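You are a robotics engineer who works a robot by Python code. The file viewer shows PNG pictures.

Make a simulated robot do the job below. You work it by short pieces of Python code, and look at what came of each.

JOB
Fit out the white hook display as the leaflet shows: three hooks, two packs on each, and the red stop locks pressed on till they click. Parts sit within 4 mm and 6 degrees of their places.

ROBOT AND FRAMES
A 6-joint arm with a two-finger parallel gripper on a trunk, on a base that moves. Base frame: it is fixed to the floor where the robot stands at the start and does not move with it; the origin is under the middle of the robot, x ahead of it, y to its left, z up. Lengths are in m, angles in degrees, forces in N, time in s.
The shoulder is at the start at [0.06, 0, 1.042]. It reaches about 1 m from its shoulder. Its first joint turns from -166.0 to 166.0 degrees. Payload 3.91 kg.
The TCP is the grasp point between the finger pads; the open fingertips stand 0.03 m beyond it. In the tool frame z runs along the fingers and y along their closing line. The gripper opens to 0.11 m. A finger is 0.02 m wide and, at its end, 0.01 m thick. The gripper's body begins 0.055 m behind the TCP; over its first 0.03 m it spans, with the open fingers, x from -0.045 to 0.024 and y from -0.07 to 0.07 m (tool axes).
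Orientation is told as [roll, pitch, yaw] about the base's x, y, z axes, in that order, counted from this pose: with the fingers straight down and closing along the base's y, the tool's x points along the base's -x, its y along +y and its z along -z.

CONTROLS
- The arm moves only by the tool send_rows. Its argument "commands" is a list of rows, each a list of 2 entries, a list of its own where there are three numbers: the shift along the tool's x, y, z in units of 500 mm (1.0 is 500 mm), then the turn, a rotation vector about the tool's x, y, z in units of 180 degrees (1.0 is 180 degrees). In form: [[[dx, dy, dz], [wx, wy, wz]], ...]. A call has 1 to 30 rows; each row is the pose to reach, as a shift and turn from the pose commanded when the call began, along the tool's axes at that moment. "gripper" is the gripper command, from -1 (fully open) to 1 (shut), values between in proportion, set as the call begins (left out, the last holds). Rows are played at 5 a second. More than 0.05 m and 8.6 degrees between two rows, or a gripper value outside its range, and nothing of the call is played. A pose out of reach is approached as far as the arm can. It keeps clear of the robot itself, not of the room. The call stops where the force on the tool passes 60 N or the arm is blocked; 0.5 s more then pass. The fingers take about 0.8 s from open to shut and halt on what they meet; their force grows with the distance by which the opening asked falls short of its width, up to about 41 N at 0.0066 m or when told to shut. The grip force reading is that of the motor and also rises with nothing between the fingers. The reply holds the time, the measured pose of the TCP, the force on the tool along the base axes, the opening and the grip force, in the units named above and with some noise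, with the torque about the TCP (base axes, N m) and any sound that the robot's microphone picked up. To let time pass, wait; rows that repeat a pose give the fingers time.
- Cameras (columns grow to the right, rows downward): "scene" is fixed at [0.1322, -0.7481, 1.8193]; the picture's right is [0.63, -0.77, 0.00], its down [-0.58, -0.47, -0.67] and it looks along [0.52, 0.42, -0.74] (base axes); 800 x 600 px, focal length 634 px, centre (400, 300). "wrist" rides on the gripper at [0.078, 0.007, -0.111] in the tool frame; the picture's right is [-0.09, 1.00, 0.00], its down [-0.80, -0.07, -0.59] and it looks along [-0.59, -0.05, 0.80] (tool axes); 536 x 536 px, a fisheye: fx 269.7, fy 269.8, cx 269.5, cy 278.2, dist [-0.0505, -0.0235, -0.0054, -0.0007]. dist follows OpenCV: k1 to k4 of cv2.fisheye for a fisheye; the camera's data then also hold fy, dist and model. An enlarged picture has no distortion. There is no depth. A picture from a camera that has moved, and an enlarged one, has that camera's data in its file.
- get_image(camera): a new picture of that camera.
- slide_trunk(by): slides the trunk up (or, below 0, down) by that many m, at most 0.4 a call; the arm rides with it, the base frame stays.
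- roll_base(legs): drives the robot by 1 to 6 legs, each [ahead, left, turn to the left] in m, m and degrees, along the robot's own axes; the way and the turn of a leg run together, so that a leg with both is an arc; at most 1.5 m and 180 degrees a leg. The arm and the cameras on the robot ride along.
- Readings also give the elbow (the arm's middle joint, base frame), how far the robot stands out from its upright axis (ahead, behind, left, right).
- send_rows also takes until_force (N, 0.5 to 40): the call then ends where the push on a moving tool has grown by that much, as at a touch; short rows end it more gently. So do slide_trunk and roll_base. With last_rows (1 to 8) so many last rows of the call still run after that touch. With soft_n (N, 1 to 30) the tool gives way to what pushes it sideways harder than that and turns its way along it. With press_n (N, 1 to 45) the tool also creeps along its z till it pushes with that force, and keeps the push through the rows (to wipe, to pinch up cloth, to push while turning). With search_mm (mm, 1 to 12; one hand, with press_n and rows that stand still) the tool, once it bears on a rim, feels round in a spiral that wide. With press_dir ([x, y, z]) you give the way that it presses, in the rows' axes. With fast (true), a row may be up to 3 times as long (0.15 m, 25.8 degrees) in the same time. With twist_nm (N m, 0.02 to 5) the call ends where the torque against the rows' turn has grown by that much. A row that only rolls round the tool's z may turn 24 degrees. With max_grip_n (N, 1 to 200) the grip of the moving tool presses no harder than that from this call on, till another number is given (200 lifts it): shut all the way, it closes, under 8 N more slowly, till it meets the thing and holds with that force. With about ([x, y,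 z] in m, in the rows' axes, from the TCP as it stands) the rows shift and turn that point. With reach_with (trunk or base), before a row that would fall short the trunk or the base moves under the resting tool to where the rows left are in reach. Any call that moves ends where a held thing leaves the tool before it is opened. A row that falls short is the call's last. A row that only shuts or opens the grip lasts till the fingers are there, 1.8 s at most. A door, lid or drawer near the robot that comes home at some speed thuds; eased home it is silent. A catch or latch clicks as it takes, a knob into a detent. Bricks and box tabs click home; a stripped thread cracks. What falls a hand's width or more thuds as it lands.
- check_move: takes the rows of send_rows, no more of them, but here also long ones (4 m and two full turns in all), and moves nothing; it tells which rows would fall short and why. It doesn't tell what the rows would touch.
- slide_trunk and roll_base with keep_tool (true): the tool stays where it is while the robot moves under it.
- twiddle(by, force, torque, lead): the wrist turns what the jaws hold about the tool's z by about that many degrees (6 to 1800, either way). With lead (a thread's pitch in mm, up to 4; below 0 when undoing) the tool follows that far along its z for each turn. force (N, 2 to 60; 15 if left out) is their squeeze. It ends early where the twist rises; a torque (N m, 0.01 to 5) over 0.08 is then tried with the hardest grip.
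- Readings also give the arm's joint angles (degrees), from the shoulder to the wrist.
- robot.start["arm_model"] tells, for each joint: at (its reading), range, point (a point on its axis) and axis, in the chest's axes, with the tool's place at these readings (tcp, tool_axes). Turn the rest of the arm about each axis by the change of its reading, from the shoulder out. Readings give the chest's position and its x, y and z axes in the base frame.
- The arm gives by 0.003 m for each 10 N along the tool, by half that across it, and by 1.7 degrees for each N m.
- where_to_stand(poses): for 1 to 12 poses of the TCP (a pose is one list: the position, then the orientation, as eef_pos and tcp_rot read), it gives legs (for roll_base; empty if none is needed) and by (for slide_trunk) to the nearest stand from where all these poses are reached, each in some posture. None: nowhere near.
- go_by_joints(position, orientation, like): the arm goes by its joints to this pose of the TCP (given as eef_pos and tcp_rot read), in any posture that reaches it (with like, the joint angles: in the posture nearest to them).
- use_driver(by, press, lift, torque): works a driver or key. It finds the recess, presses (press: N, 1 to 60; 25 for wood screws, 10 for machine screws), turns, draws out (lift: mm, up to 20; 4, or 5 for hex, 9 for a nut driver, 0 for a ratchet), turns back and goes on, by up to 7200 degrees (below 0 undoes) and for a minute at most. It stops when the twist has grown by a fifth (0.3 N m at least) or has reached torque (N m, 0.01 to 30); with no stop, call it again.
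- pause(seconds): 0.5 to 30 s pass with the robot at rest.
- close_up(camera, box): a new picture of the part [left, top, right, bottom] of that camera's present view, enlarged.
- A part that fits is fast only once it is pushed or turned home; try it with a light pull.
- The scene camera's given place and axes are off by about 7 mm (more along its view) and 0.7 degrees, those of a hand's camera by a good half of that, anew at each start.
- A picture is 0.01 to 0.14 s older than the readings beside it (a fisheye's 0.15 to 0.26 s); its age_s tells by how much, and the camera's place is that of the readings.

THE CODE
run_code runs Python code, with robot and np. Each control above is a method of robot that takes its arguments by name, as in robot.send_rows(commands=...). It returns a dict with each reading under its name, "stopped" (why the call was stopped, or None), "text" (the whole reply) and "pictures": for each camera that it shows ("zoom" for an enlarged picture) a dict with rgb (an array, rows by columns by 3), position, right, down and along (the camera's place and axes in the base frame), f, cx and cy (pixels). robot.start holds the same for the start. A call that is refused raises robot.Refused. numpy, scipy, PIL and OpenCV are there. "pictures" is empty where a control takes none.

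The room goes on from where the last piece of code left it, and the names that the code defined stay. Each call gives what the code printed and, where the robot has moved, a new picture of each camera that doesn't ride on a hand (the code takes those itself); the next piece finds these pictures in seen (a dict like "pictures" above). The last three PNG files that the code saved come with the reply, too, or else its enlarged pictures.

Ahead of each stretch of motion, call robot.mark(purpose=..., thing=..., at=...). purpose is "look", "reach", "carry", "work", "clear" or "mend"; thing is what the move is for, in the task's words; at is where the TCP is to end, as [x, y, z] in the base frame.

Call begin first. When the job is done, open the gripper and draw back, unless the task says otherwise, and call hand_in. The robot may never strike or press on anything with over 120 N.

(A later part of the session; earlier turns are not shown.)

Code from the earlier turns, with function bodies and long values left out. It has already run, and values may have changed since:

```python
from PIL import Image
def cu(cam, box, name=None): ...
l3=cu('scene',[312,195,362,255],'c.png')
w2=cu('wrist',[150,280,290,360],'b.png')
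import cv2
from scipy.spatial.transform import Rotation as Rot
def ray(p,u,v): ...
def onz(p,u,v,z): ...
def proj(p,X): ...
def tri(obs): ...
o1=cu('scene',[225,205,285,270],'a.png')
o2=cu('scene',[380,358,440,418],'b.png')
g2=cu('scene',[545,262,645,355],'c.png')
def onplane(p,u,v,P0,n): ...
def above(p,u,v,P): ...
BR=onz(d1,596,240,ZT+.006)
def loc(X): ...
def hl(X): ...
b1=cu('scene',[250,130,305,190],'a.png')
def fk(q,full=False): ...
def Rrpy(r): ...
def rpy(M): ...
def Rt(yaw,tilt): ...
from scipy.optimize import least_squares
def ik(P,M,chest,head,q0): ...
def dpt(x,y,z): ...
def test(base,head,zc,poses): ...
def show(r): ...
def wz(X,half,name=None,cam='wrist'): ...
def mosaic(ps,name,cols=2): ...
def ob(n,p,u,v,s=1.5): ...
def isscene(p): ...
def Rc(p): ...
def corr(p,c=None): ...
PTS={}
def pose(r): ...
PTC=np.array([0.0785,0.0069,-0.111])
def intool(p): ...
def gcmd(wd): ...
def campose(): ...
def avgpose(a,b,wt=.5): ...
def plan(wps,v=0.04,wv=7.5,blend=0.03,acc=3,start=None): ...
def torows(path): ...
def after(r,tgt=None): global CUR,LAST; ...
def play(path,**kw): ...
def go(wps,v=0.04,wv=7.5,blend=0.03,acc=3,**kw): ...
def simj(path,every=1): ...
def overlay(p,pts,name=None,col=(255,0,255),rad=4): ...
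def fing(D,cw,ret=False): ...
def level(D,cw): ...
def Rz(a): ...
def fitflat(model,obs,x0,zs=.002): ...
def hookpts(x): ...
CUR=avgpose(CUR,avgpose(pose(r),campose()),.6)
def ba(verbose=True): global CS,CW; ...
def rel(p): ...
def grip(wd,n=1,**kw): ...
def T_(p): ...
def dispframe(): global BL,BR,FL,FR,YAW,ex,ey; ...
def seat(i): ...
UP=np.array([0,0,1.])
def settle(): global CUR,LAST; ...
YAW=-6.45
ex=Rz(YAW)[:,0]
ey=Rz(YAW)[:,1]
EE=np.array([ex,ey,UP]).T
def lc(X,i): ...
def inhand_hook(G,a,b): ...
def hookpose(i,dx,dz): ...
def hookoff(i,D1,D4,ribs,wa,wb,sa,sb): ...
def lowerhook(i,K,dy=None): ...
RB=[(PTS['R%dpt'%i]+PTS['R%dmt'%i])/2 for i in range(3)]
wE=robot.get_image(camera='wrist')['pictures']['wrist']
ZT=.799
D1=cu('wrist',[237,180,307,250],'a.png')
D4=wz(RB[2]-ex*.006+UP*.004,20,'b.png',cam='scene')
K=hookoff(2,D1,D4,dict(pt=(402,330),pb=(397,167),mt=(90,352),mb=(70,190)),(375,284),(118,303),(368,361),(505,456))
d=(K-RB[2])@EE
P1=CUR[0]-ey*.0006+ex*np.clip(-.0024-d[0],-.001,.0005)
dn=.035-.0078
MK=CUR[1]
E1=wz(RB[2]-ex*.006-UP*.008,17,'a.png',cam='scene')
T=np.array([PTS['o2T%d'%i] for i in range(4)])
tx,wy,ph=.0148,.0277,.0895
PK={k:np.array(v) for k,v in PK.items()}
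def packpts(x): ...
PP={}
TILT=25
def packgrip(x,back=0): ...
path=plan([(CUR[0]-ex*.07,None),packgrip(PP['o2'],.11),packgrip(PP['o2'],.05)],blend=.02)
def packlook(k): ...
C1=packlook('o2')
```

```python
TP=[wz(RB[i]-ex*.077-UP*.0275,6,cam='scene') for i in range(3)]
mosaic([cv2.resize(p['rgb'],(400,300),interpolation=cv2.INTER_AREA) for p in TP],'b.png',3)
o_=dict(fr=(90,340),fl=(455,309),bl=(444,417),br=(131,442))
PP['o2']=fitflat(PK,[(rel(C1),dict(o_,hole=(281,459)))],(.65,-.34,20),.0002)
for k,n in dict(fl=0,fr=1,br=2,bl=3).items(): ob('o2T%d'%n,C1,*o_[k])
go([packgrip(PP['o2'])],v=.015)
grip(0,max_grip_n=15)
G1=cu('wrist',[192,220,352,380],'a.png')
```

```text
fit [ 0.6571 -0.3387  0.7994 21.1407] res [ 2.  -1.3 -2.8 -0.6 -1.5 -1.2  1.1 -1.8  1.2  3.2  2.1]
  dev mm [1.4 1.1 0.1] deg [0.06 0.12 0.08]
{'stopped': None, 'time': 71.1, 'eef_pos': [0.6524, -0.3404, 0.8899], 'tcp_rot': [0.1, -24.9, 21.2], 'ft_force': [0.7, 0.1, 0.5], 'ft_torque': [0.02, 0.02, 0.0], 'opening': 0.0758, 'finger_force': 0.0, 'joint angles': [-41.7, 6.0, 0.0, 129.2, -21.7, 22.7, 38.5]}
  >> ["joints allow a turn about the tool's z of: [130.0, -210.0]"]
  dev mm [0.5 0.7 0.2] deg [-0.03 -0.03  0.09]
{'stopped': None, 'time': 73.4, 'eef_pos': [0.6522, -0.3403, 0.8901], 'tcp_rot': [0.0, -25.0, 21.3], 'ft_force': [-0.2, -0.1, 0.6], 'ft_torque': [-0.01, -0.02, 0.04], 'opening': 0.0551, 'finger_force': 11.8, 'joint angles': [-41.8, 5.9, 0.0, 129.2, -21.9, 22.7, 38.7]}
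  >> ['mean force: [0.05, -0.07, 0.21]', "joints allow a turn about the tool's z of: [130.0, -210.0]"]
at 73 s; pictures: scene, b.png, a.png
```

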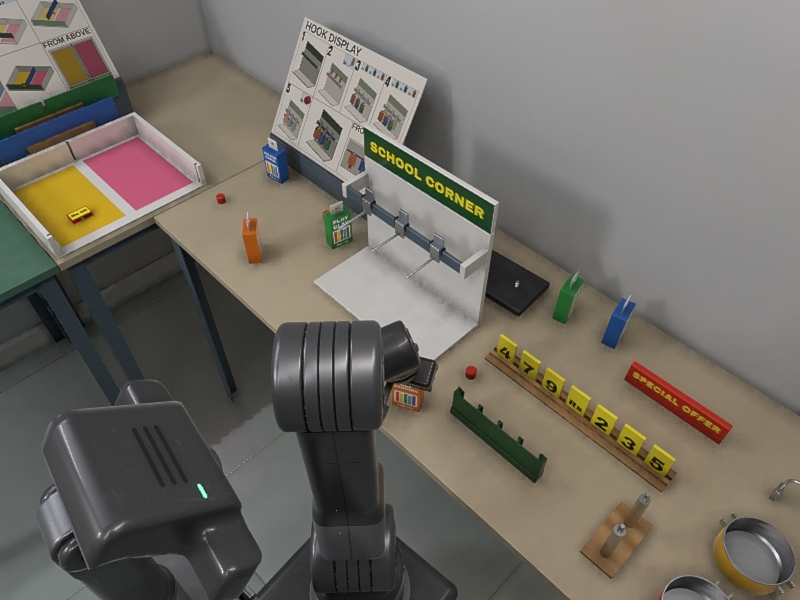

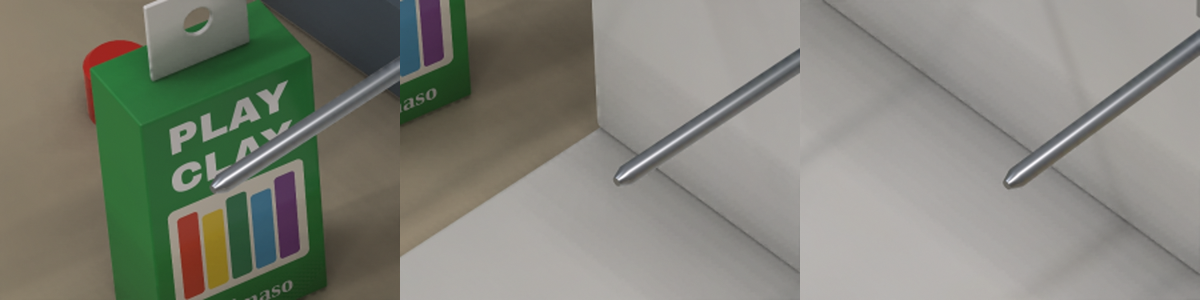

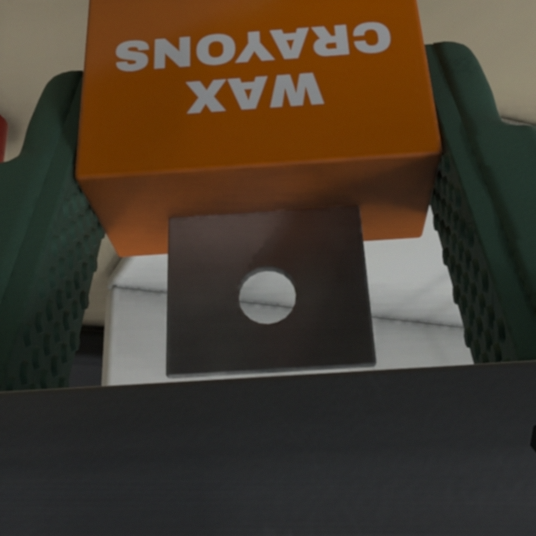

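```python
TIP=[onplane(corr(p),*uv,RB[i]-ex*.0768,ex) for i,(p,uv) in enumerate(zip(TP,[(430,372),(436,363),(416,368)]))]
print([lc(TIP[i],i) for i in range(3)])
PK['hole']=np.array([-.001,0,ph+.0162]);PK['tl'][0]=PK['tr'][0]=-.001
def inhand_pack(G,o_,k):
    x=fitflat(PK,[(rel(G),o_)],(PP[k][0],PP[k][1],PP[k][3]),.0005)
    H=x[:3]+Rz(x[3])@[0,0,PK['hole'][2]]
    h=CUR[1].T@(H-CUR[0]);Rin=CUR[1].T@Rz(x[3]);print('hole in tool',h,'yaw diff',x[3]-rpy(CUR[1])[2]);return h
HO=inhand_pack(G1,dict(fr=(76,179),fl=(442,151),bl=(421,237),br=(119,257),hole=(267,295),tr=(167,375),tl=(375,363)),'o2')
MP=Rt(YAW,TILT)
def packpose(i,dx,dz=0,dy=0): return TIP[i]+ex*dx+ey*dy+UP*dz-MP@HO
path=plan([(CUR[0]+UP*.07,None),(packpose(0,-.06,.006),MP),(packpose(0,-.011,.004),MP)])
simj(path,4)
robot.mark(purpose='carry',thing='orange pack',at=packpose(0,.058).tolist())
play(path);settle()
G2=cu('wrist',[192,220,352,380]);G3=cu('wrist',[247,285,297,335]);mosaic([G2,G3,overlay(rel(G3),TIP)],'a.png',3)
```

```text
[array([-76.8,  -1. , -29.1]), array([-76.8,  -0.8, -27.8]), array([-76.8,  -0.1, -29.8])]
fit [ 0.658  -0.338   0.7981 21.0221] res [ 1.5 -2.7 -2.5 -0.4 -0.8 -2.8  1.3 -2.9  0.1  1.   0.4  3.7  0.2  3.5
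 -1.9]
hole in tool [-0.0127 -0.0002 -0.0097] yaw diff -0.18992770153480265
0 [ 0.651 -0.341  0.896] [-42.   5.   0. 129. -21.  24.  39.] 1 0.0
4 [ 0.665 -0.279  0.965] [-51.   4.   0. 116. -22.  42.  49.] 10 0.0
8 [ 0.699 -0.13   0.978] [-62.  21.   0.  94. -27.  55.  74.] 6 0.0
12 [ 0.76  -0.053  0.984] [-61.  34.   0.  74. -26.  64.  77.] 2 0.0
13 [ 0.766 -0.054  0.983] [-60.  35.   0.  73. -26.  64.  76.] 1 0.0
max step 10
  dev mm [-0.1 -2.3  0.2] deg [-0.04 -0.2  -0.06]
{'stopped': None, 'time': 77.4, 'eef_pos': [0.7669, -0.0563, 0.9838], 'tcp_rot': [0.0, -25.2, -6.5], 'ft_force': [0.4, 0.5, 0.0], 'ft_torque': [0.01, -0.01, 0.01], 'opening': 0.0551, 'finger_force': 12.1, 'joint angles': [-60.1, 33.9, 0.0, 74.0, -25.7, 63.7, 76.0]}
  >> ["joints allow a turn about the tool's z of: [90.0, -240.0]"]
  settle [-0.1 -1.2 -0.1] [0.02, 0.15, -0.73]
at 78 s; pictures: scene, a.png
```

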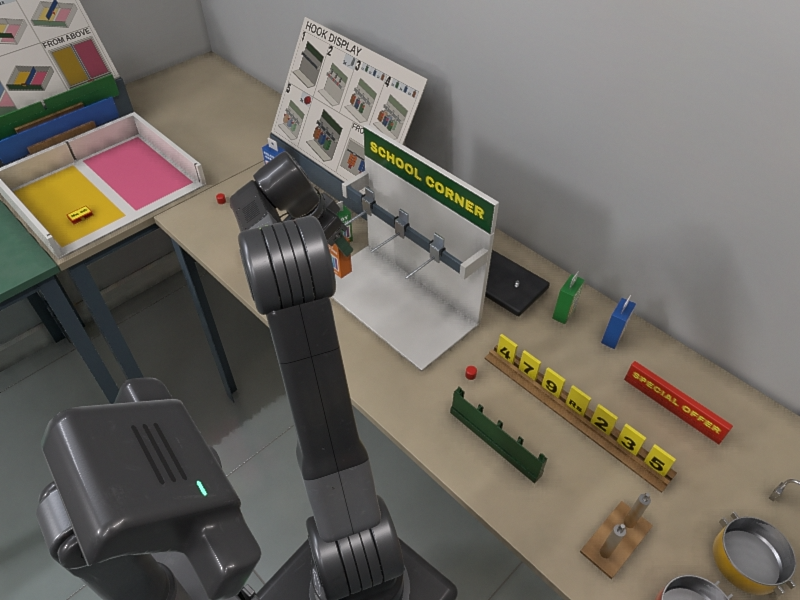

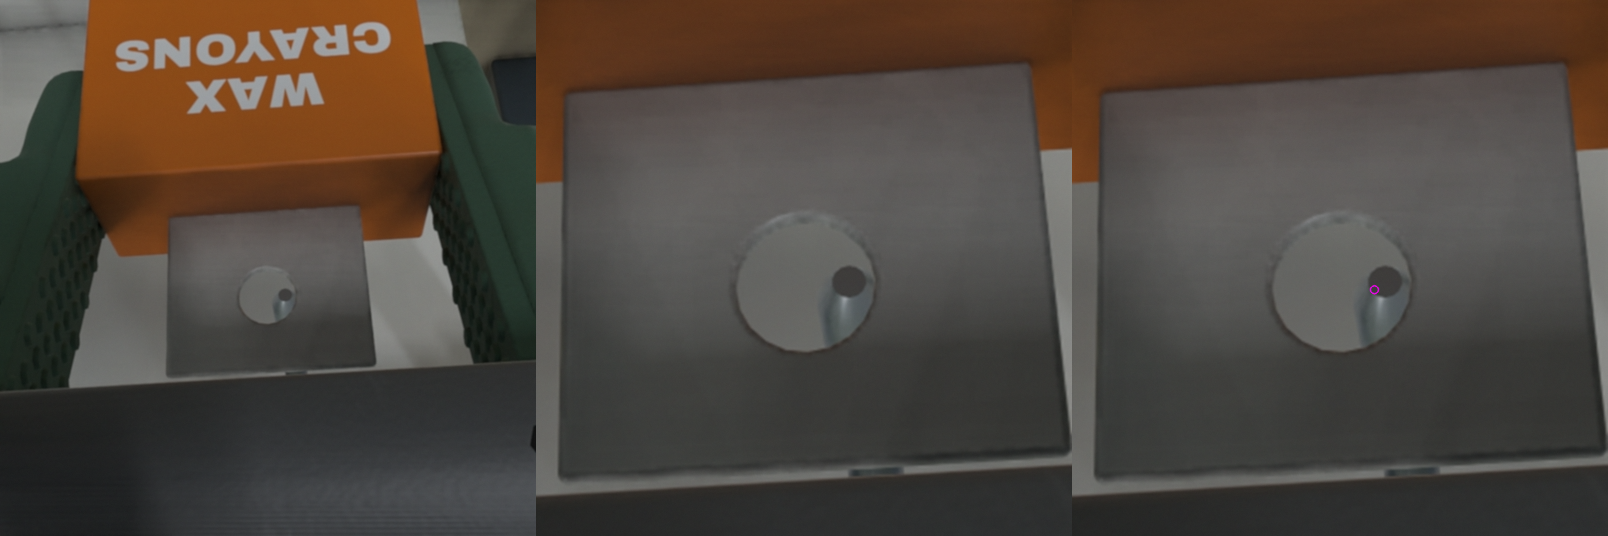

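```python
def thread(i,G,tipuv,holeuv,depth,name,force=4):
    global HO
    q=corr(rel(G));H0=CUR[0]+CUR[1]@HO
    H=onplane(q,*holeuv,H0,ex);T=onplane(q,*tipuv,TIP[i],ex)
    print('hole corr',np.round((H-H0)@EE*1000,1),'tip corr',np.round((T-TIP[i])@EE*1000,1),'tip-hole',np.round((T-H)@EE*1000,1))
    HO=CUR[1].T@(H-CUR[0])
    l=(TIP[i]-RB[i])@EE;ax=ex+(ey*(-l[1]*.5)+UP*(-.0273-l[2]))/.075
    at=lambda dx,dz=0:(T+ax*dx+UP*dz-MP@HO,MP)
    robot.mark(purpose='carry',thing=name,at=at(depth,-.002)[0].tolist())
    return go([at(-.005),at(depth),at(depth,-.0019)],v=.0049,blend=.002,acc=2,until_force=force)
r=thread(0,G3,(312,281),(269,286),.0595,'orange pack')
def hanglook(i):
    G2=cu('wrist',[192,220,352,380]);G3=cu('wrist',[247,285,297,335]);mosaic([G2,G3],'a.png')
    E=wz(RB[i]-ex*.04-UP*.06,40,'b.png',cam='scene');return G2,G3,E
_=hanglook(0)
```

```text
hole corr [-0.  -0.1 -0.3] tip corr [ 0.   0.7 -0.6] tip-hole [10.9  2.5 -4.4]
  dev mm [ 0.8 -0.2 -0. ] deg [-0.12 -0.08 -0.08]
{'stopped': None, 'time': 81.8, 'eef_pos': [0.839, -0.0616, 0.9785], 'tcp_rot': [-0.1, -25.1, -6.5], 'ft_force': [0.3, 0.4, -0.5], 'ft_torque': [-0.02, 0.0, 0.02], 'opening': 0.0551, 'finger_force': 12.8, 'joint angles': [-53.8, 39.5, 0.0, 65.4, -24.2, 64.0, 68.5]}
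  >> ["joints allow a turn about the tool's z of: [100.0, -240.0]"]
at 82 s; pictures: scene, a.png, b.png
```

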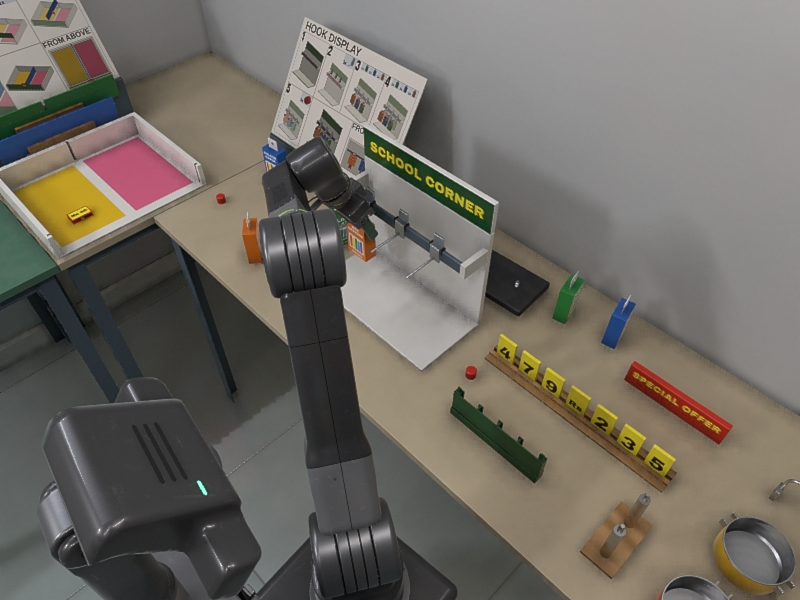

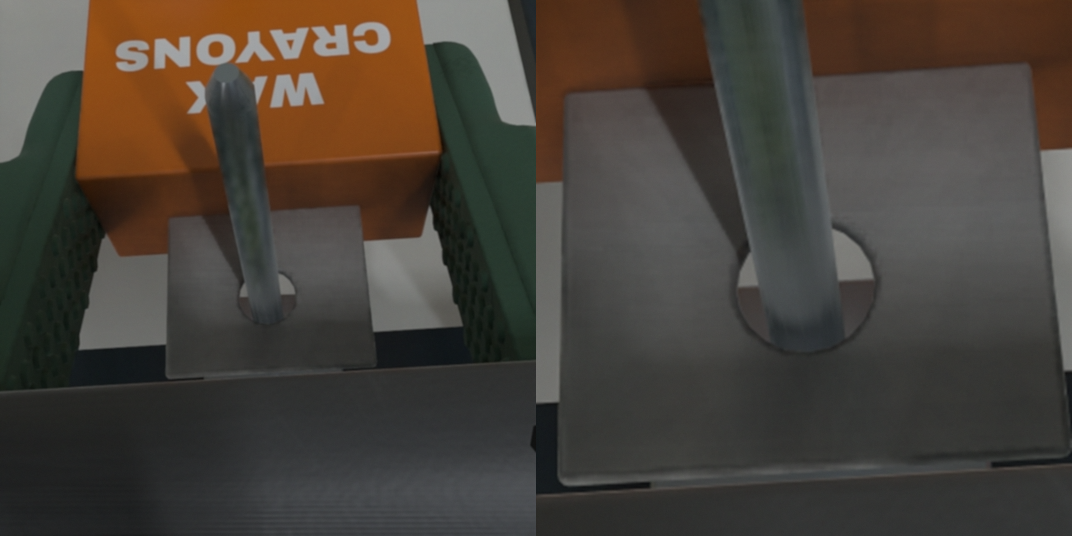

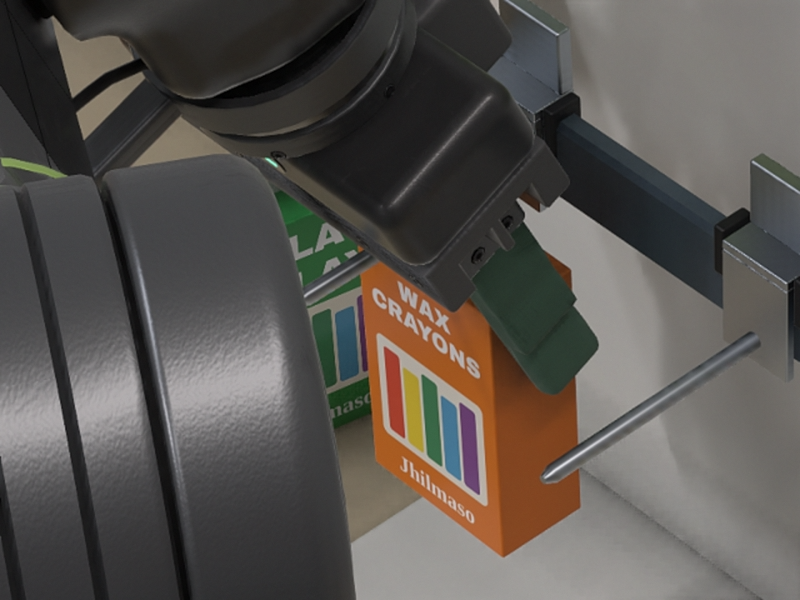

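```python
E0=onz(corr(g2),110,0,ZT);E1_=onz(corr(g2),800,421,ZT);print('table back edge',E0,E1_,(E0-BR)@ex,(E1_-BR)@ex)
for uv in [(140,139),(530,143)]: X_=onz(corr(w2),*uv,0);print('skirting',X_,(X_-BR)@ex)
for uv in [(75,440),(476,425),(87,387),(462,365),(105,338),(440,322)]: print(onplane(T_(wE),*uv,[.024,0,0],[1,0,0]))
for k in ('b2','g2'):
    P,M=packgrip(PP[k]);print(k,[(round((P+M@v-BR)@ex,3)) for v in ([0,-.07,-.055],[.024,-.078,-.11],[-.045,-.078,-.11],[0,0,-.205],[.1,-.04,-.13])])
```

```text
table back edge [ 1.1631 -0.3524  0.799 ] [ 1.1353 -0.6272  0.799 ] 0.2661016937110618 0.26937197211224695
skirting [ 1.1551 -0.3914  0.    ] 0.2625485053742196
skirting [1.226  0.3118 0.    ] 0.25406208750363224
[ 0.024  -0.0509 -0.0969]
[ 0.024   0.0516 -0.0957]
[ 0.024  -0.0519 -0.0772]
[ 0.024   0.0535 -0.0756]
[ 0.024  -0.0529 -0.057 ]
[ 0.024   0.053  -0.0585]
b2 [np.float64(0.253), np.float64(0.27), np.float64(0.258), np.float64(0.197), np.float64(0.248)]
g2 [np.float64(0.234), np.float64(0.251), np.float64(0.239), np.float64(0.178), np.float64(0.228)]
at 82 s; pictures: none, as the robot has not moved
```

```python
Wc=CUR[0]-CUR[1][:,2]*.205
E=wz(Wc+CUR[1][:,2]*.05,80,cam='scene');im=overlay(E,[Wc,CUR[0]+CUR[1]@PTC]);q=corr(E);c=proj(q,Wc)
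for rr in (.05,.07): cv2.circle(im,tuple(int(v) for v in c),int(q['f']*rr/((Wc-q['position'])@q['along'])),(255,0,255),1)
Image.fromarray(im).save('a.png')
g_=packgrip(PP['b2'])
path=plan([(CUR[0]-MP[:,2]*.085,None),([.76,-.38,1.07],Rt(30,20)),([.93,-.57,1.03],Rt(75,25)),(g_[0]+UP*.09-ex*.012-ey*.02,g_[1]),packgrip(PP['b2'],.045)],v=.045)
simj(path,2);print(robot.check_move(commands=torows(path))['text'])
```

```text
0 [ 0.834 -0.06   0.985] [-54.  39.   0.  65. -24.  65.  69.] 1 0.0
2 [ 0.81  -0.058  1.036] [-56.  35.   0.  63. -23.  71.  68.] 4 0.0
4 [ 0.793 -0.121  1.059] [-53.  26.   0.  72. -21.  68.  57.] 7 0.0
6 [ 0.782 -0.205  1.062] [-46.  17.   0.  83. -15.  63.  40.] 9 0.0
8 [ 0.771 -0.29   1.066] [-36.  10.   0.  89.  -7.  61.  18.] 12 0.0
10 [ 0.765 -0.373  1.069] [-23.   5.   0.  90.   3.  64.  -8.] 14 0.0
12 [ 0.81  -0.436  1.058] [ -8.  12.   0.  84.  14.  68. -39.] 15 0.0
14 [ 0.864 -0.496  1.046] [  3.  22.   0.  73.  21.  75. -64.] 12 0.0
16 [ 0.918 -0.556  1.033] [ 10.  33.   0.  58.  24.  86. -83.] 9 0.0
18 [ 0.988 -0.583  1.003] [ 11.  48.   0.  39.  25.  96. -96.] 10 0.0
20 [ 1.044 -0.594  0.957] [  11.   61.    0.   21.   25.  104. -102.] 5 0.0
22 [ 1.053 -0.594  0.93 ] [  11.   63.    0.   21.   24.  102. -103.] 1 0.0
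max step 16
every row is in reach
at 82 s; pictures: scene, a.png
```

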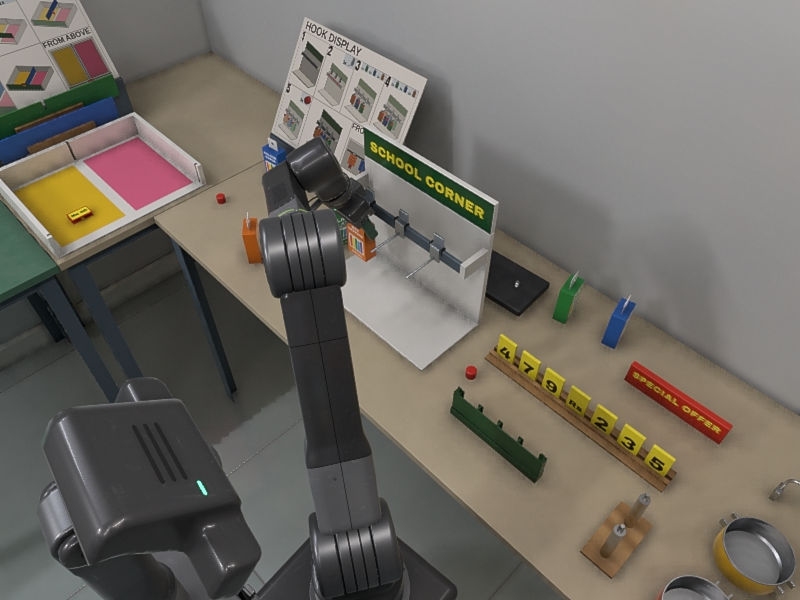

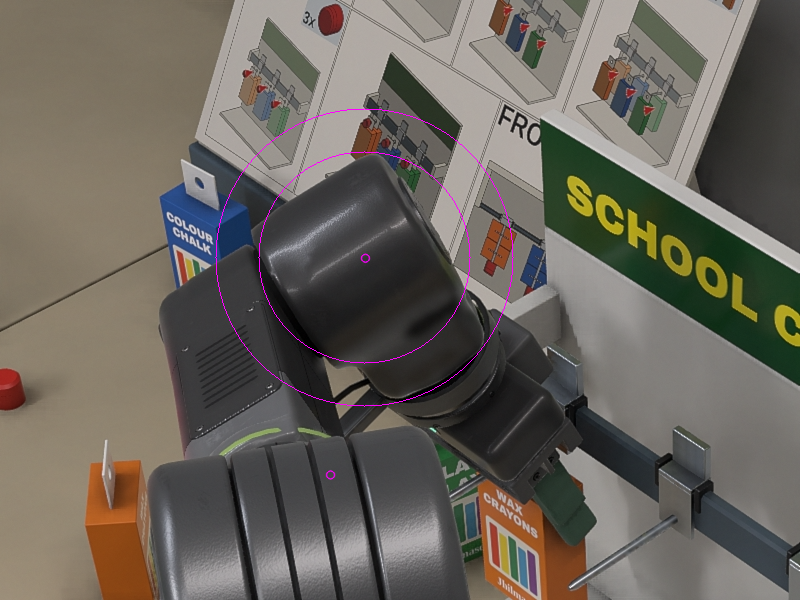

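```python
robot.mark(purpose='clear',thing='orange pack',at=(CUR[0]-MP[:,2]*.085).tolist())
grip(.074)
robot.mark(purpose='reach',thing='blue pack',at=g_[0].tolist())
go([(CUR[0]-MP[:,2]*.085,None),([.76,-.38,1.07],Rt(30,20)),([.93,-.57,1.03],Rt(75,25)),(g_[0]+UP*.09-ex*.012-ey*.018,g_[1]),(g_[0]+UP*.04-ey*.008,g_[1])],v=.045);settle()
C1=packlook('b2')
E2=wz(RB[0]-ex*.04-UP*.05,42,'b.png',cam='scene')
```

```text
dev mm [-0.6  0.1  0.5] deg [-0.03 -0.08 -0.04]
{'stopped': None, 'time': 82.6, 'eef_pos': [0.8371, -0.061, 0.9789], 'tcp_rot': [-0.1, -25.1, -6.4], 'ft_force': [0.2, 0.2, 0.4], 'ft_torque': [-0.01, 0.0, 0.02], 'opening': 0.074, 'finger_force': 0.1, 'joint angles': [-53.9, 39.4, 0.0, 65.5, -24.2, 64.1, 68.5]}
  >> ['mean force: [0.2, -0.02, -0.12]', "joints allow a turn about the tool's z of: [100.0, -240.0]"]
  dev mm [-1.8  0.4 -0.3] deg [0.3  0.37 0.09]
{'stopped': None, 'time': 88.3, 'eef_pos': [1.0493, -0.584, 0.9294], 'tcp_rot': [0.4, -25.3, 95.1], 'ft_force': [-0.3, -0.1, 0.6], 'ft_torque': [0.01, 0.0, 0.03], 'opening': 0.074, 'finger_force': 0.1, 'joint angles': [10.1, 61.9, 0.0, 23.3, 24.7, 101.1, -102.2]}
  >> ["joints allow a turn about the tool's z of: [270.0, -70.0]"]
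  settle [-0.9  0.4 -0. ] [0.12, 0.14, -0.12]
at 89 s; pictures: scene, a.png, b.png
```

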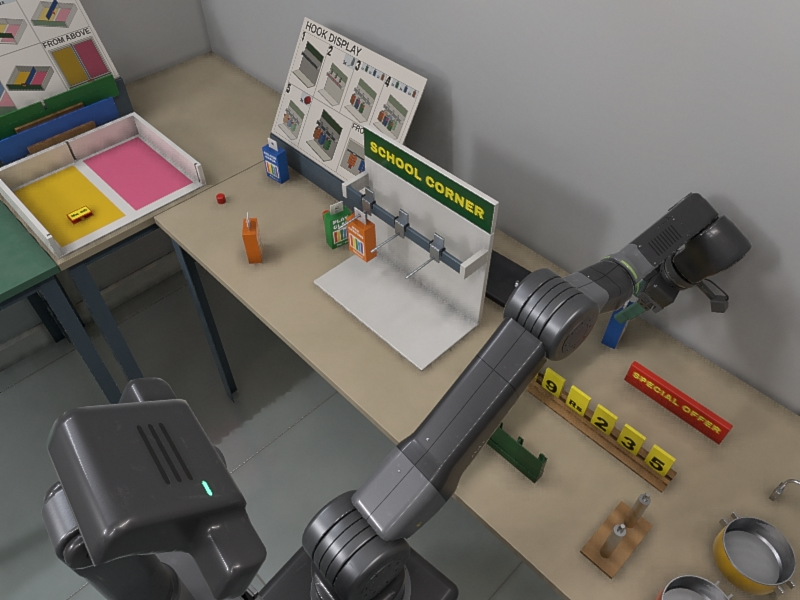

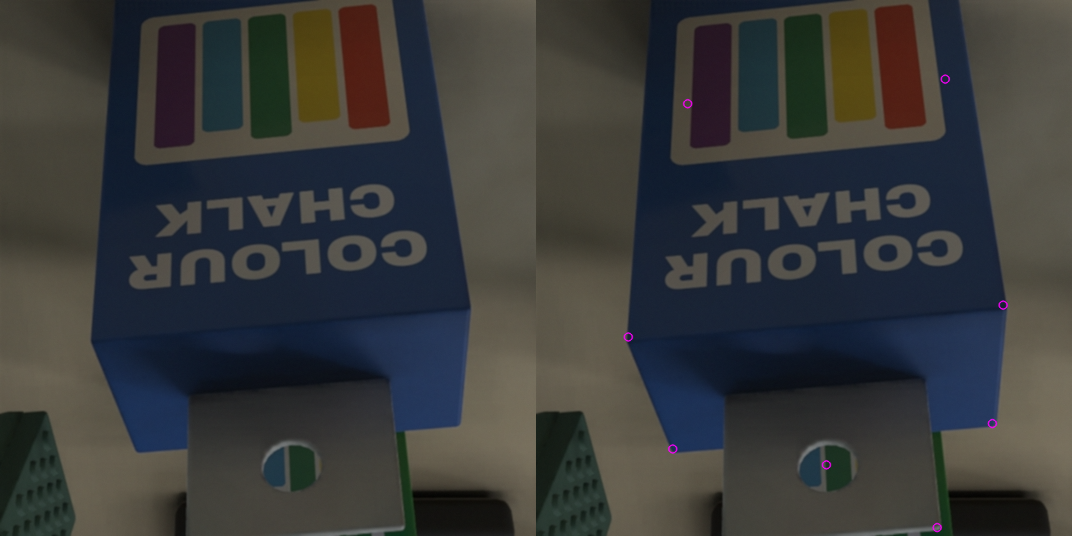

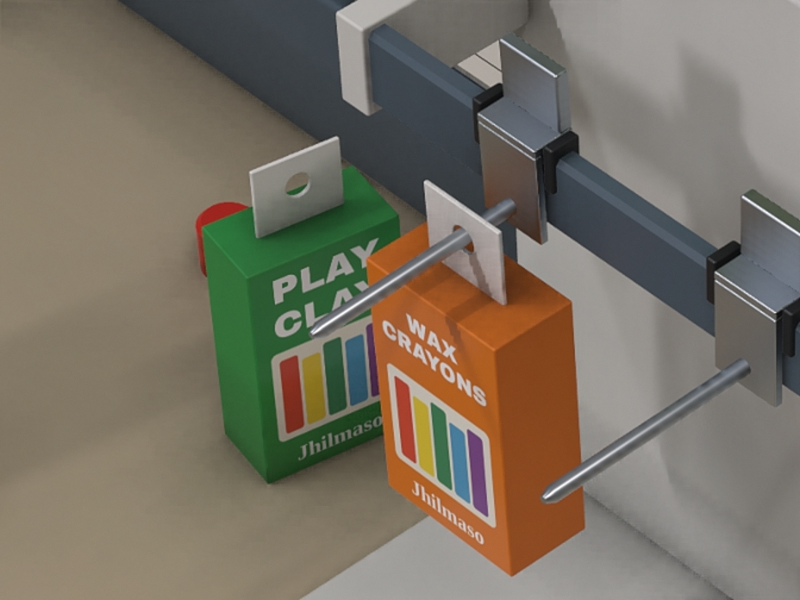

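```python
def fithang(i,obs):
    ob_=[(corr(p),PK[k]-[0,0,PK['hole'][2]],np.array(uv)) for p,D in obs for k,uv in D.items()]
    def f(x):
        R=EE@Rot.from_euler('xyz',x[3:],degrees=True).as_matrix()
        return np.concatenate([proj(q,RB[i]+EE@x[:3]+R@m)-uv for q,m,uv in ob_]+[[(x[2]+.0302)/.0005,x[1]/.002]])
    s=least_squares(f,[-.03,0,-.03,0,0,0],x_scale=[.001]*3+[1]*3);print('hole at',np.round(s.x[:3]*1000,1),'rpy',np.round(s.x[3:],1),'rms',np.sqrt(np.mean(s.fun**2)).round(2));return s.x
fithang(0,[(E2,dict(fl=(367,260),fr=(495,352),br=(572,301),Fl=(388,481),Fr=(513,577),Br=(586,527),tl=(425,182),tr=(499,233)))])
```

```text
hole at [-19.    0.3 -30.2] rpy [ 0.1 -1.2 -0.1] rms 0.99
at 89 s; pictures: none, as the robot has not moved
```

```python
def pickpack(k,o_,C):
    PP[k]=fitflat(PK,[(rel(C),o_)],(PP[k][0],PP[k][1],PP[k][3]),.0002)
    go([packgrip(PP[k])],v=.015)
    grip(0,max_grip_n=15)
    return cu('wrist',[192,220,352,380],'a.png')
G1=pickpack('b2',dict(fr=(90,342),fl=(471,308),bl=(460,425),br=(136,453),hole=(291,465)),C1)
```

```text
fit [ 1.0504 -0.5678  0.7996 95.4442] res [ 2.6 -1.8 -3.  -1.3 -1.9  0.1  2.  -1.4  0.4  2.5  2.8]
  dev mm [ 0.1  1.6 -1.4] deg [-0.06  0.09 -0.31]
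{'stopped': None, 'time': 90.3, 'eef_pos': [1.0514, -0.5744, 0.8885], 'tcp_rot': [0.1, -25.0, 95.1], 'ft_force': [-0.1, 0.2, 0.6], 'ft_torque': [0.0, 0.01, -0.02], 'opening': 0.074, 'finger_force': 0.0, 'joint angles': [9.3, 63.1, 0.0, 27.5, 24.2, 95.6, -103.8]}
  >> ["joints allow a turn about the tool's z of: [270.0, -60.0]"]
  dev mm [ 0.7  0.9 -0.2] deg [ 0.07 -0.05 -0.01]
{'stopped': None, 'time': 92.4, 'eef_pos': [1.0523, -0.5738, 0.8888], 'tcp_rot': [0.0, -25.1, 95.3], 'ft_force': [0.3, -0.1, -0.8], 'ft_torque': [-0.01, -0.02, 0.02], 'opening': 0.055, 'finger_force': 12.1, 'joint angles': [9.3, 63.1, 0.0, 27.4, 24.3, 95.7, -104.0]}
  >> ['mean force: [0.18, 0.3, 0.01]', "joints allow a turn about the tool's z of: [270.0, -60.0]"]
at 92 s; pictures: scene, a.png
```

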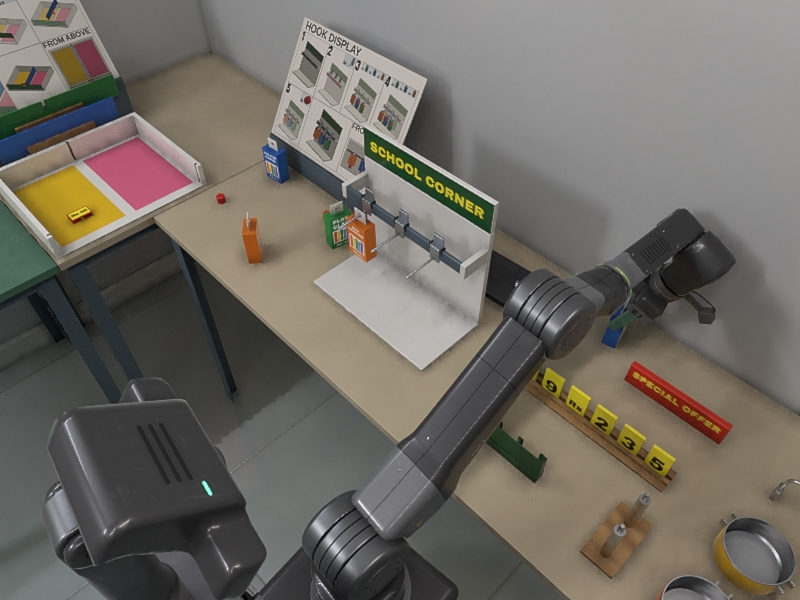

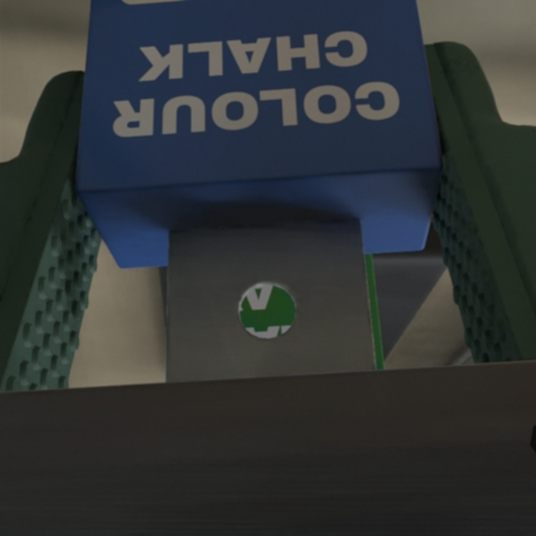

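```python
HO=inhand_pack(G1,dict(fr=(77,192),fl=(442,166),bl=(424,249),br=(119,268),hole=(268,310)),'b2')
def tolook():
    G3=cu('wrist',[247,285,297,335]);mosaic([G3,overlay(rel(G3),TIP+[CUR[0]+CUR[1]@HO])],'a.png');return G3
path=plan([(CUR[0]+UP*.06-ex*.008,None),([.92,-.57,1.0],Rt(75,25)),([.69,-.38,1.0],Rt(20,25)),(packpose(1,-.06,.006),MP),(packpose(1,-.011,.004),MP)],blend=.04)
simj(path,4)
robot.mark(purpose='carry',thing='blue pack',at=packpose(1,.06).tolist())
play(path);settle();G3=tolook()
```

```text
fit [ 1.0509 -0.5665  0.7997 95.1236] res [-0.1 -0.4  0.2 -0.  -1.6 -1.5  1.2 -0.7  0.2  2.   1.5]
hole in tool [-0.0139 -0.0001 -0.012 ] yaw diff -0.14864850726974055
0 [ 1.051 -0.574  0.895] [   9.   63.    0.   28.   24.   96. -104.] 1 0.0
4 [ 0.973 -0.571  0.978] [ 11.  45.   0.  47.  25.  90. -95.] 10 0.0
8 [ 0.844 -0.507  1.   ] [  5.  21.   0.  81.  24.  68. -69.] 9 0.0
12 [ 0.724 -0.408  1.   ] [-20.   1.   0. 107.   5.  48. -11.] 19 0.0
16 [ 0.698 -0.269  0.993] [-50.   6.   0. 108. -22.  49.  54.] 12 0.0
20 [ 0.73  -0.145  0.983] [-59.  23.   0.  91. -27.  58.  77.] 4 0.0
22 [ 0.756 -0.148  0.982] [-56.  25.   0.  88. -26.  57.  74.] 1 0.0
max step 21
  dev mm [-1.6 -0.1 -2.2] deg [-0.2  -0.07  0.12]
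{'stopped': None, 'time': 97.6, 'eef_pos': [0.7548, -0.1498, 0.9798], 'tcp_rot': [-0.1, -25.1, -6.2], 'ft_force': [-0.1, -0.5, -1.2], 'ft_torque': [-0.03, -0.03, -0.01], 'opening': 0.055, 'finger_force': 12.1, 'joint angles': [-55.4, 24.6, 0.0, 88.7, -26.4, 57.0, 74.0]}
  >> ["joints allow a turn about the tool's z of: [90.0, -240.0]"]
  settle [-0.1  0.2 -1.7] [0.46, 0.2, -0.81]
at 98 s; pictures: scene, a.png
```

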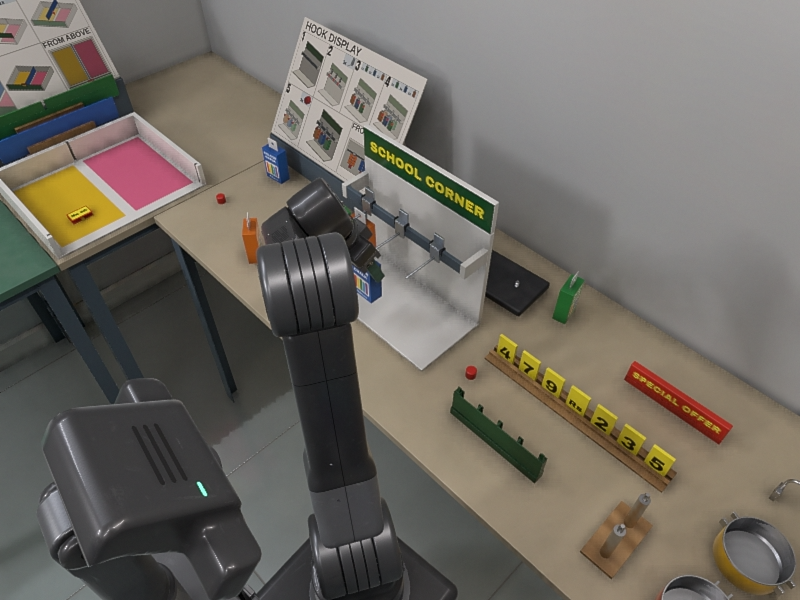

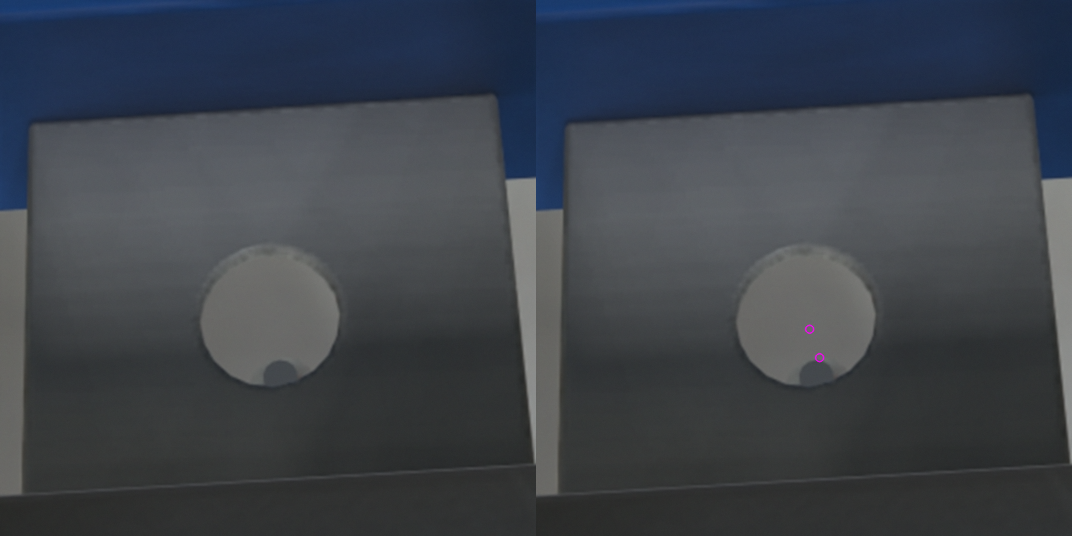

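```python
r=thread(1,G3,(280,376),(270,320),.0605,'blue pack')
_=hanglook(1)
g2b=cu('scene',[545,262,645,355]);overlay(g2b,packpts(PP['g2']),'c.png');
```

```text
hole corr [-0.  -0.2 -0.6] tip corr [ 0.  -0.3  1.4] tip-hole [11.8 -0.1 -0.2]
  dev mm [ 0.5 -0.1 -0.6] deg [-0.21  0.09 -0.07]
{'stopped': None, 'time': 102.8, 'eef_pos': [0.8275, -0.1566, 0.9791], 'tcp_rot': [-0.2, -24.9, -6.4], 'ft_force': [0.5, 0.1, -0.7], 'ft_torque': [0.0, -0.02, 0.0], 'opening': 0.055, 'finger_force': 12.1, 'joint angles': [-48.2, 30.3, 0.0, 80.3, -24.4, 56.8, 65.4]}
  >> ["joints allow a turn about the tool's z of: [100.0, -230.0]"]
at 103 s; pictures: scene, a.png, b.png, c.png
```

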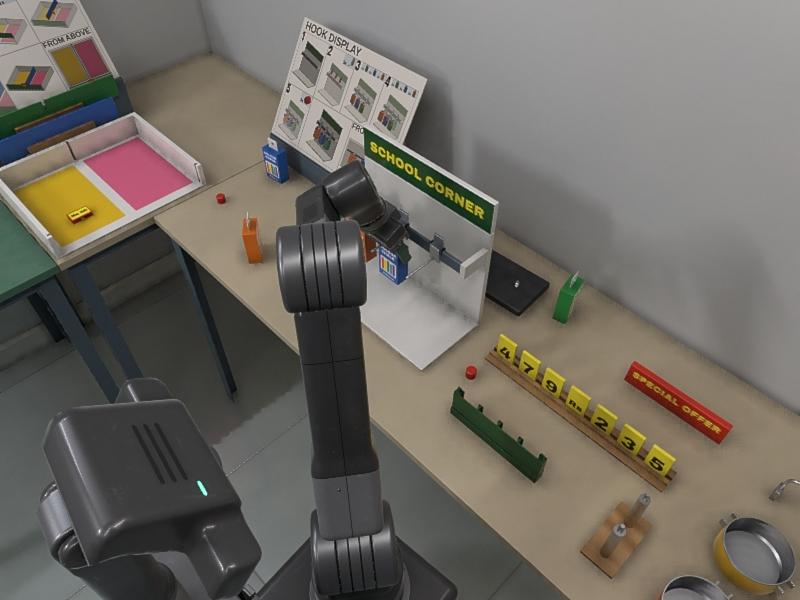

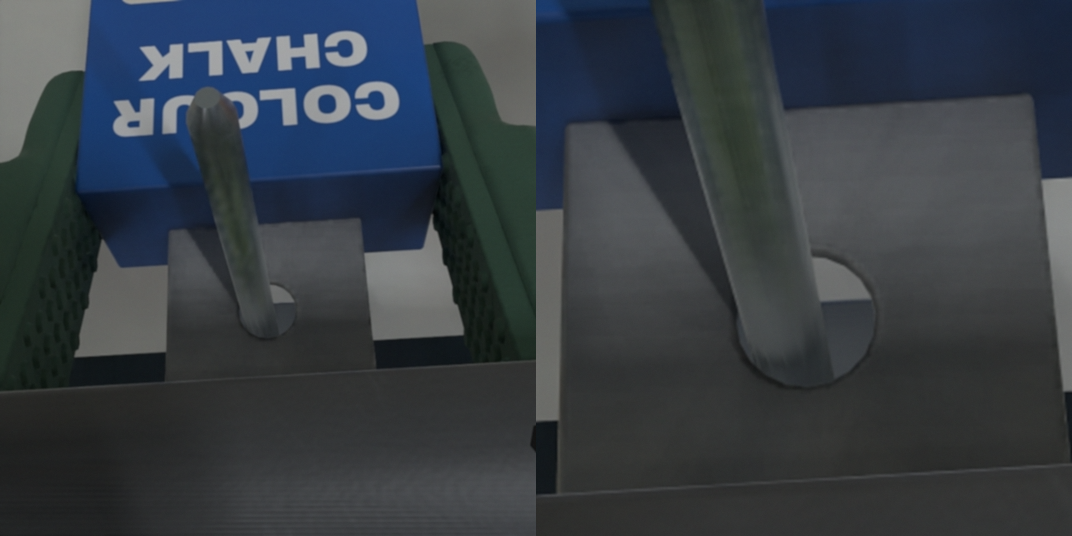

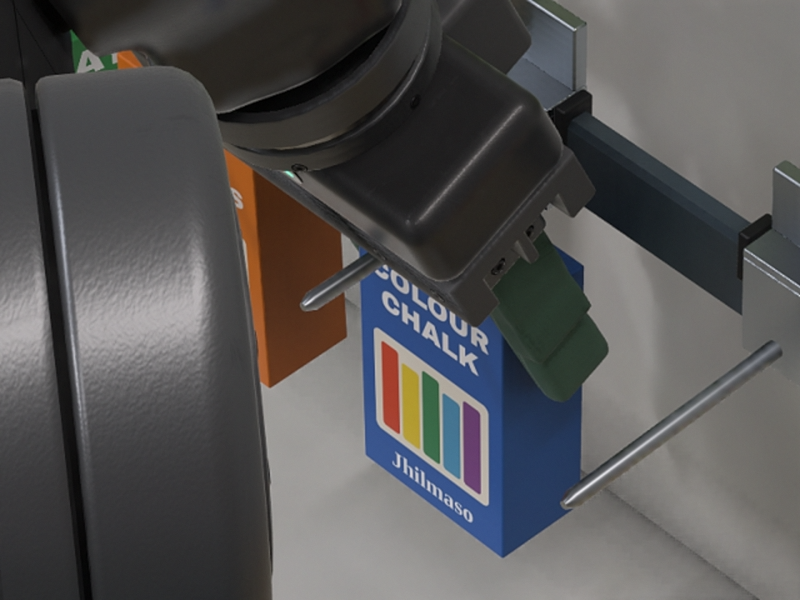

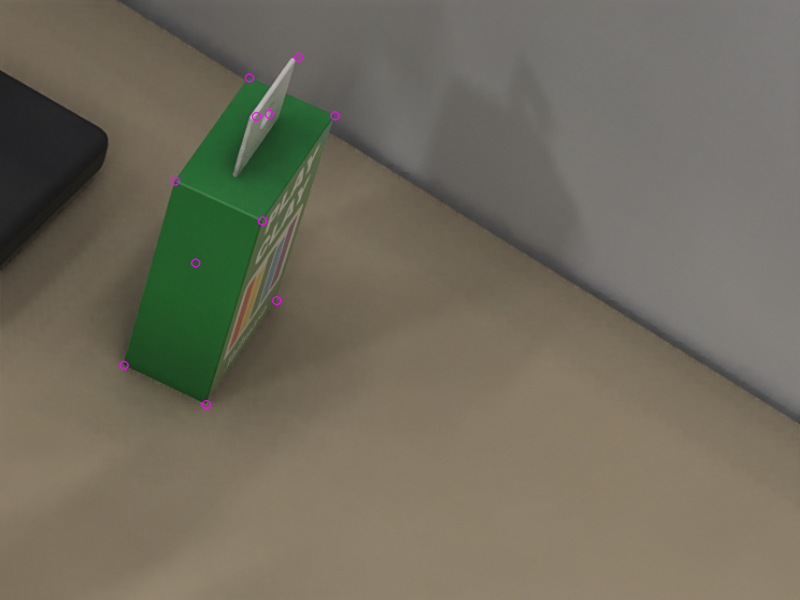

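```python
robot.mark(purpose='clear',thing='blue pack',at=(CUR[0]-MP[:,2]*.085).tolist())
grip(.074)
g_=packgrip(PP['g2'])
robot.mark(purpose='reach',thing='green pack',at=g_[0].tolist())
go([(CUR[0]-MP[:,2]*.085,None),([.77,-.38,1.06],Rt(30,22)),([.92,-.49,1.02],Rt(72,25)),(g_[0]+UP*.09-ex*.012-ey*.018,g_[1]),(g_[0]+UP*.04-ey*.008,g_[1])],v=.045)
C1=packlook('g2')
E2=wz(RB[1]-ex*.04-UP*.05,42,'b.png',cam='scene')
```

```text
dev mm [-0.2  0.3  0.5] deg [ 0.08 -0.45  0.04]
{'stopped': None, 'time': 103.6, 'eef_pos': [0.8272, -0.1562, 0.9792], 'tcp_rot': [0.1, -25.4, -6.5], 'ft_force': [-0.6, -1.0, 0.3], 'ft_torque': [-0.03, 0.0, -0.02], 'opening': 0.0744, 'finger_force': 0.0, 'joint angles': [-48.3, 30.1, 0.0, 80.6, -24.7, 56.3, 65.8]}
  >> ['mean force: [-0.37, -0.21, -0.45]', "joints allow a turn about the tool's z of: [100.0, -230.0]"]
  dev mm [ 2.4  0.2 -0.9] deg [0.09 0.14 0.1 ]
{'stopped': None, 'time': 108.7, 'eef_pos': [1.0467, -0.4725, 0.9295], 'tcp_rot': [0.1, -25.0, 94.6], 'ft_force': [1.2, -0.3, 0.2], 'ft_torque': [-0.02, -0.03, 0.05], 'opening': 0.0744, 'finger_force': 0.1, 'joint angles': [1.2, 57.3, 0.0, 32.3, 25.0, 93.1, -95.7]}
  >> ["joints allow a turn about the tool's z of: [260.0, -70.0]"]
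at 109 s; pictures: scene, a.png, b.png
```

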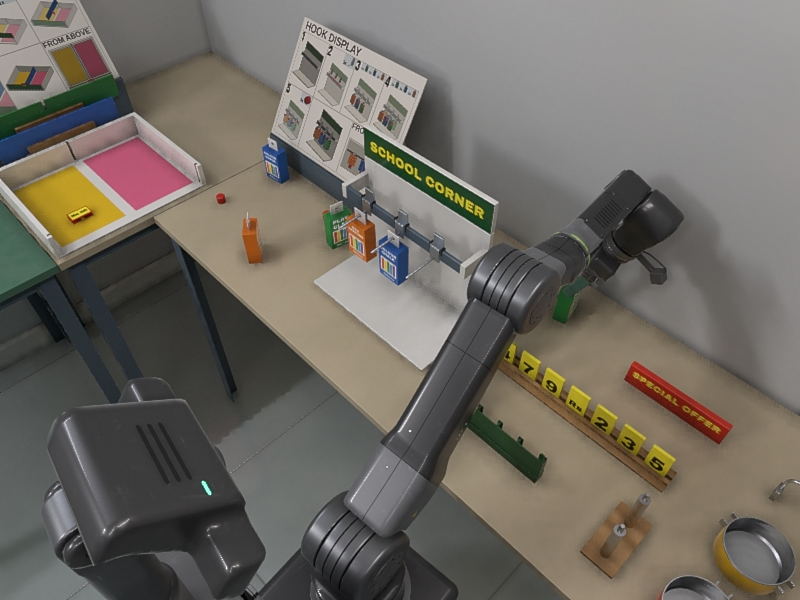

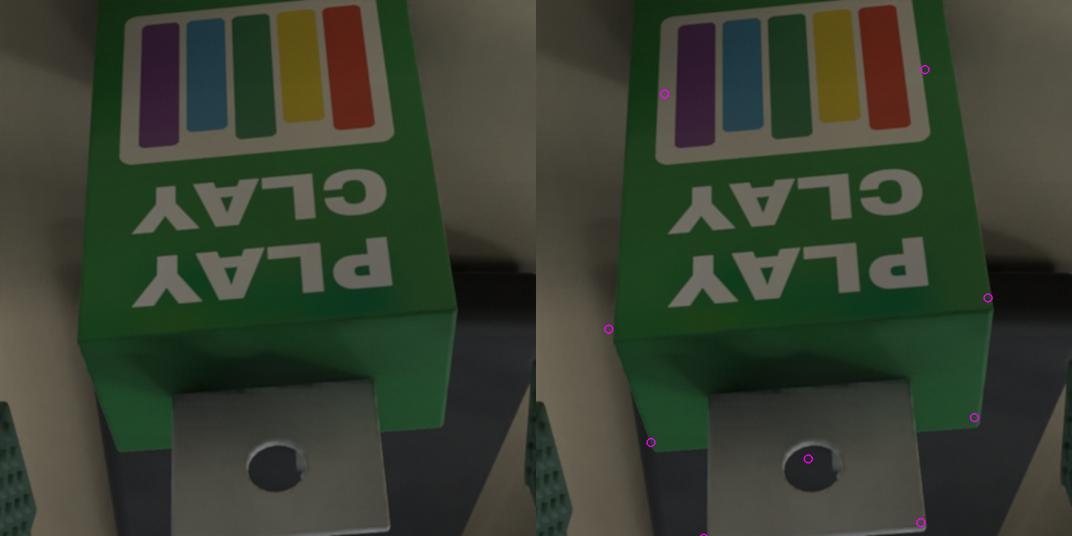

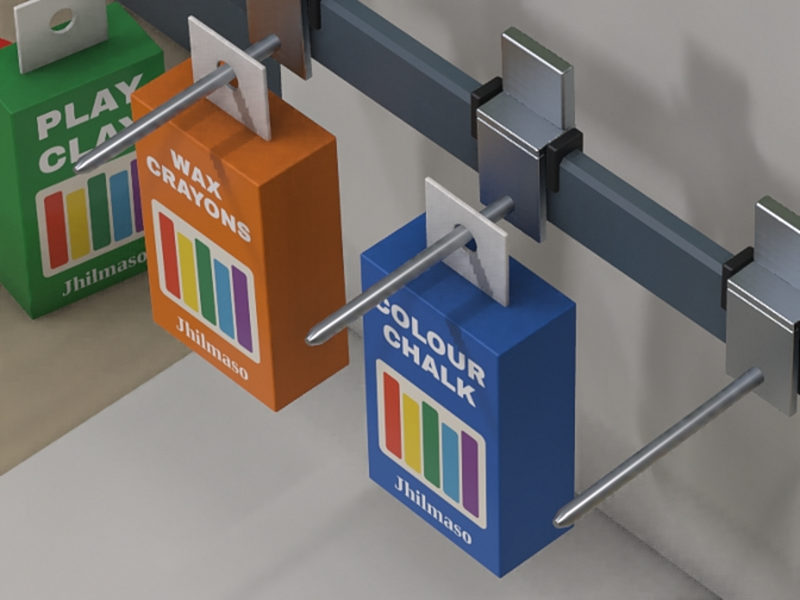

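```python
fithang(1,[(E2,dict(fl=(360,255),fr=(499,357),br=(576,304),Fl=(369,475),Fr=(500,578),Br=(574,527),tl=(426,179),tr=(506,235)))])
go([packgrip(PP['g2'])],v=.015)
grip(0,max_grip_n=15)
G1=cu('wrist',[192,220,352,380],'a.png')
```

```text
hole at [-17.7  -0.5 -30.3] rpy [ 0.9 -1.1 -0.5] rms 0.81
  dev mm [ 1.2 -0.5 -1. ] deg [0.   0.16 0.18]
{'stopped': None, 'time': 110.1, 'eef_pos': [1.0467, -0.4648, 0.89], 'tcp_rot': [0.2, -25.0, 94.6], 'ft_force': [0.1, 0.1, 0.0], 'ft_torque': [0.02, -0.02, 0.01], 'opening': 0.0744, 'finger_force': 0.0, 'joint angles': [0.6, 58.7, 0.0, 35.9, 25.0, 88.3, -97.2]}
  >> ["joints allow a turn about the tool's z of: [270.0, -70.0]"]
  dev mm [-0.1  0.4  1.1] deg [ 0.   -0.1   0.09]
{'stopped': None, 'time': 112.3, 'eef_pos': [1.0465, -0.4645, 0.8904], 'tcp_rot': [0.0, -25.0, 94.7], 'ft_force': [-0.4, -0.4, -0.2], 'ft_torque': [0.01, -0.03, -0.01], 'opening': 0.0552, 'finger_force': 11.7, 'joint angles': [0.6, 58.5, 0.0, 36.1, 25.0, 88.1, -97.3]}
  >> ['mean force: [0.01, 0.12, 0.02]', "joints allow a turn about the tool's z of: [270.0, -70.0]"]
at 112 s; pictures: scene, a.png
```

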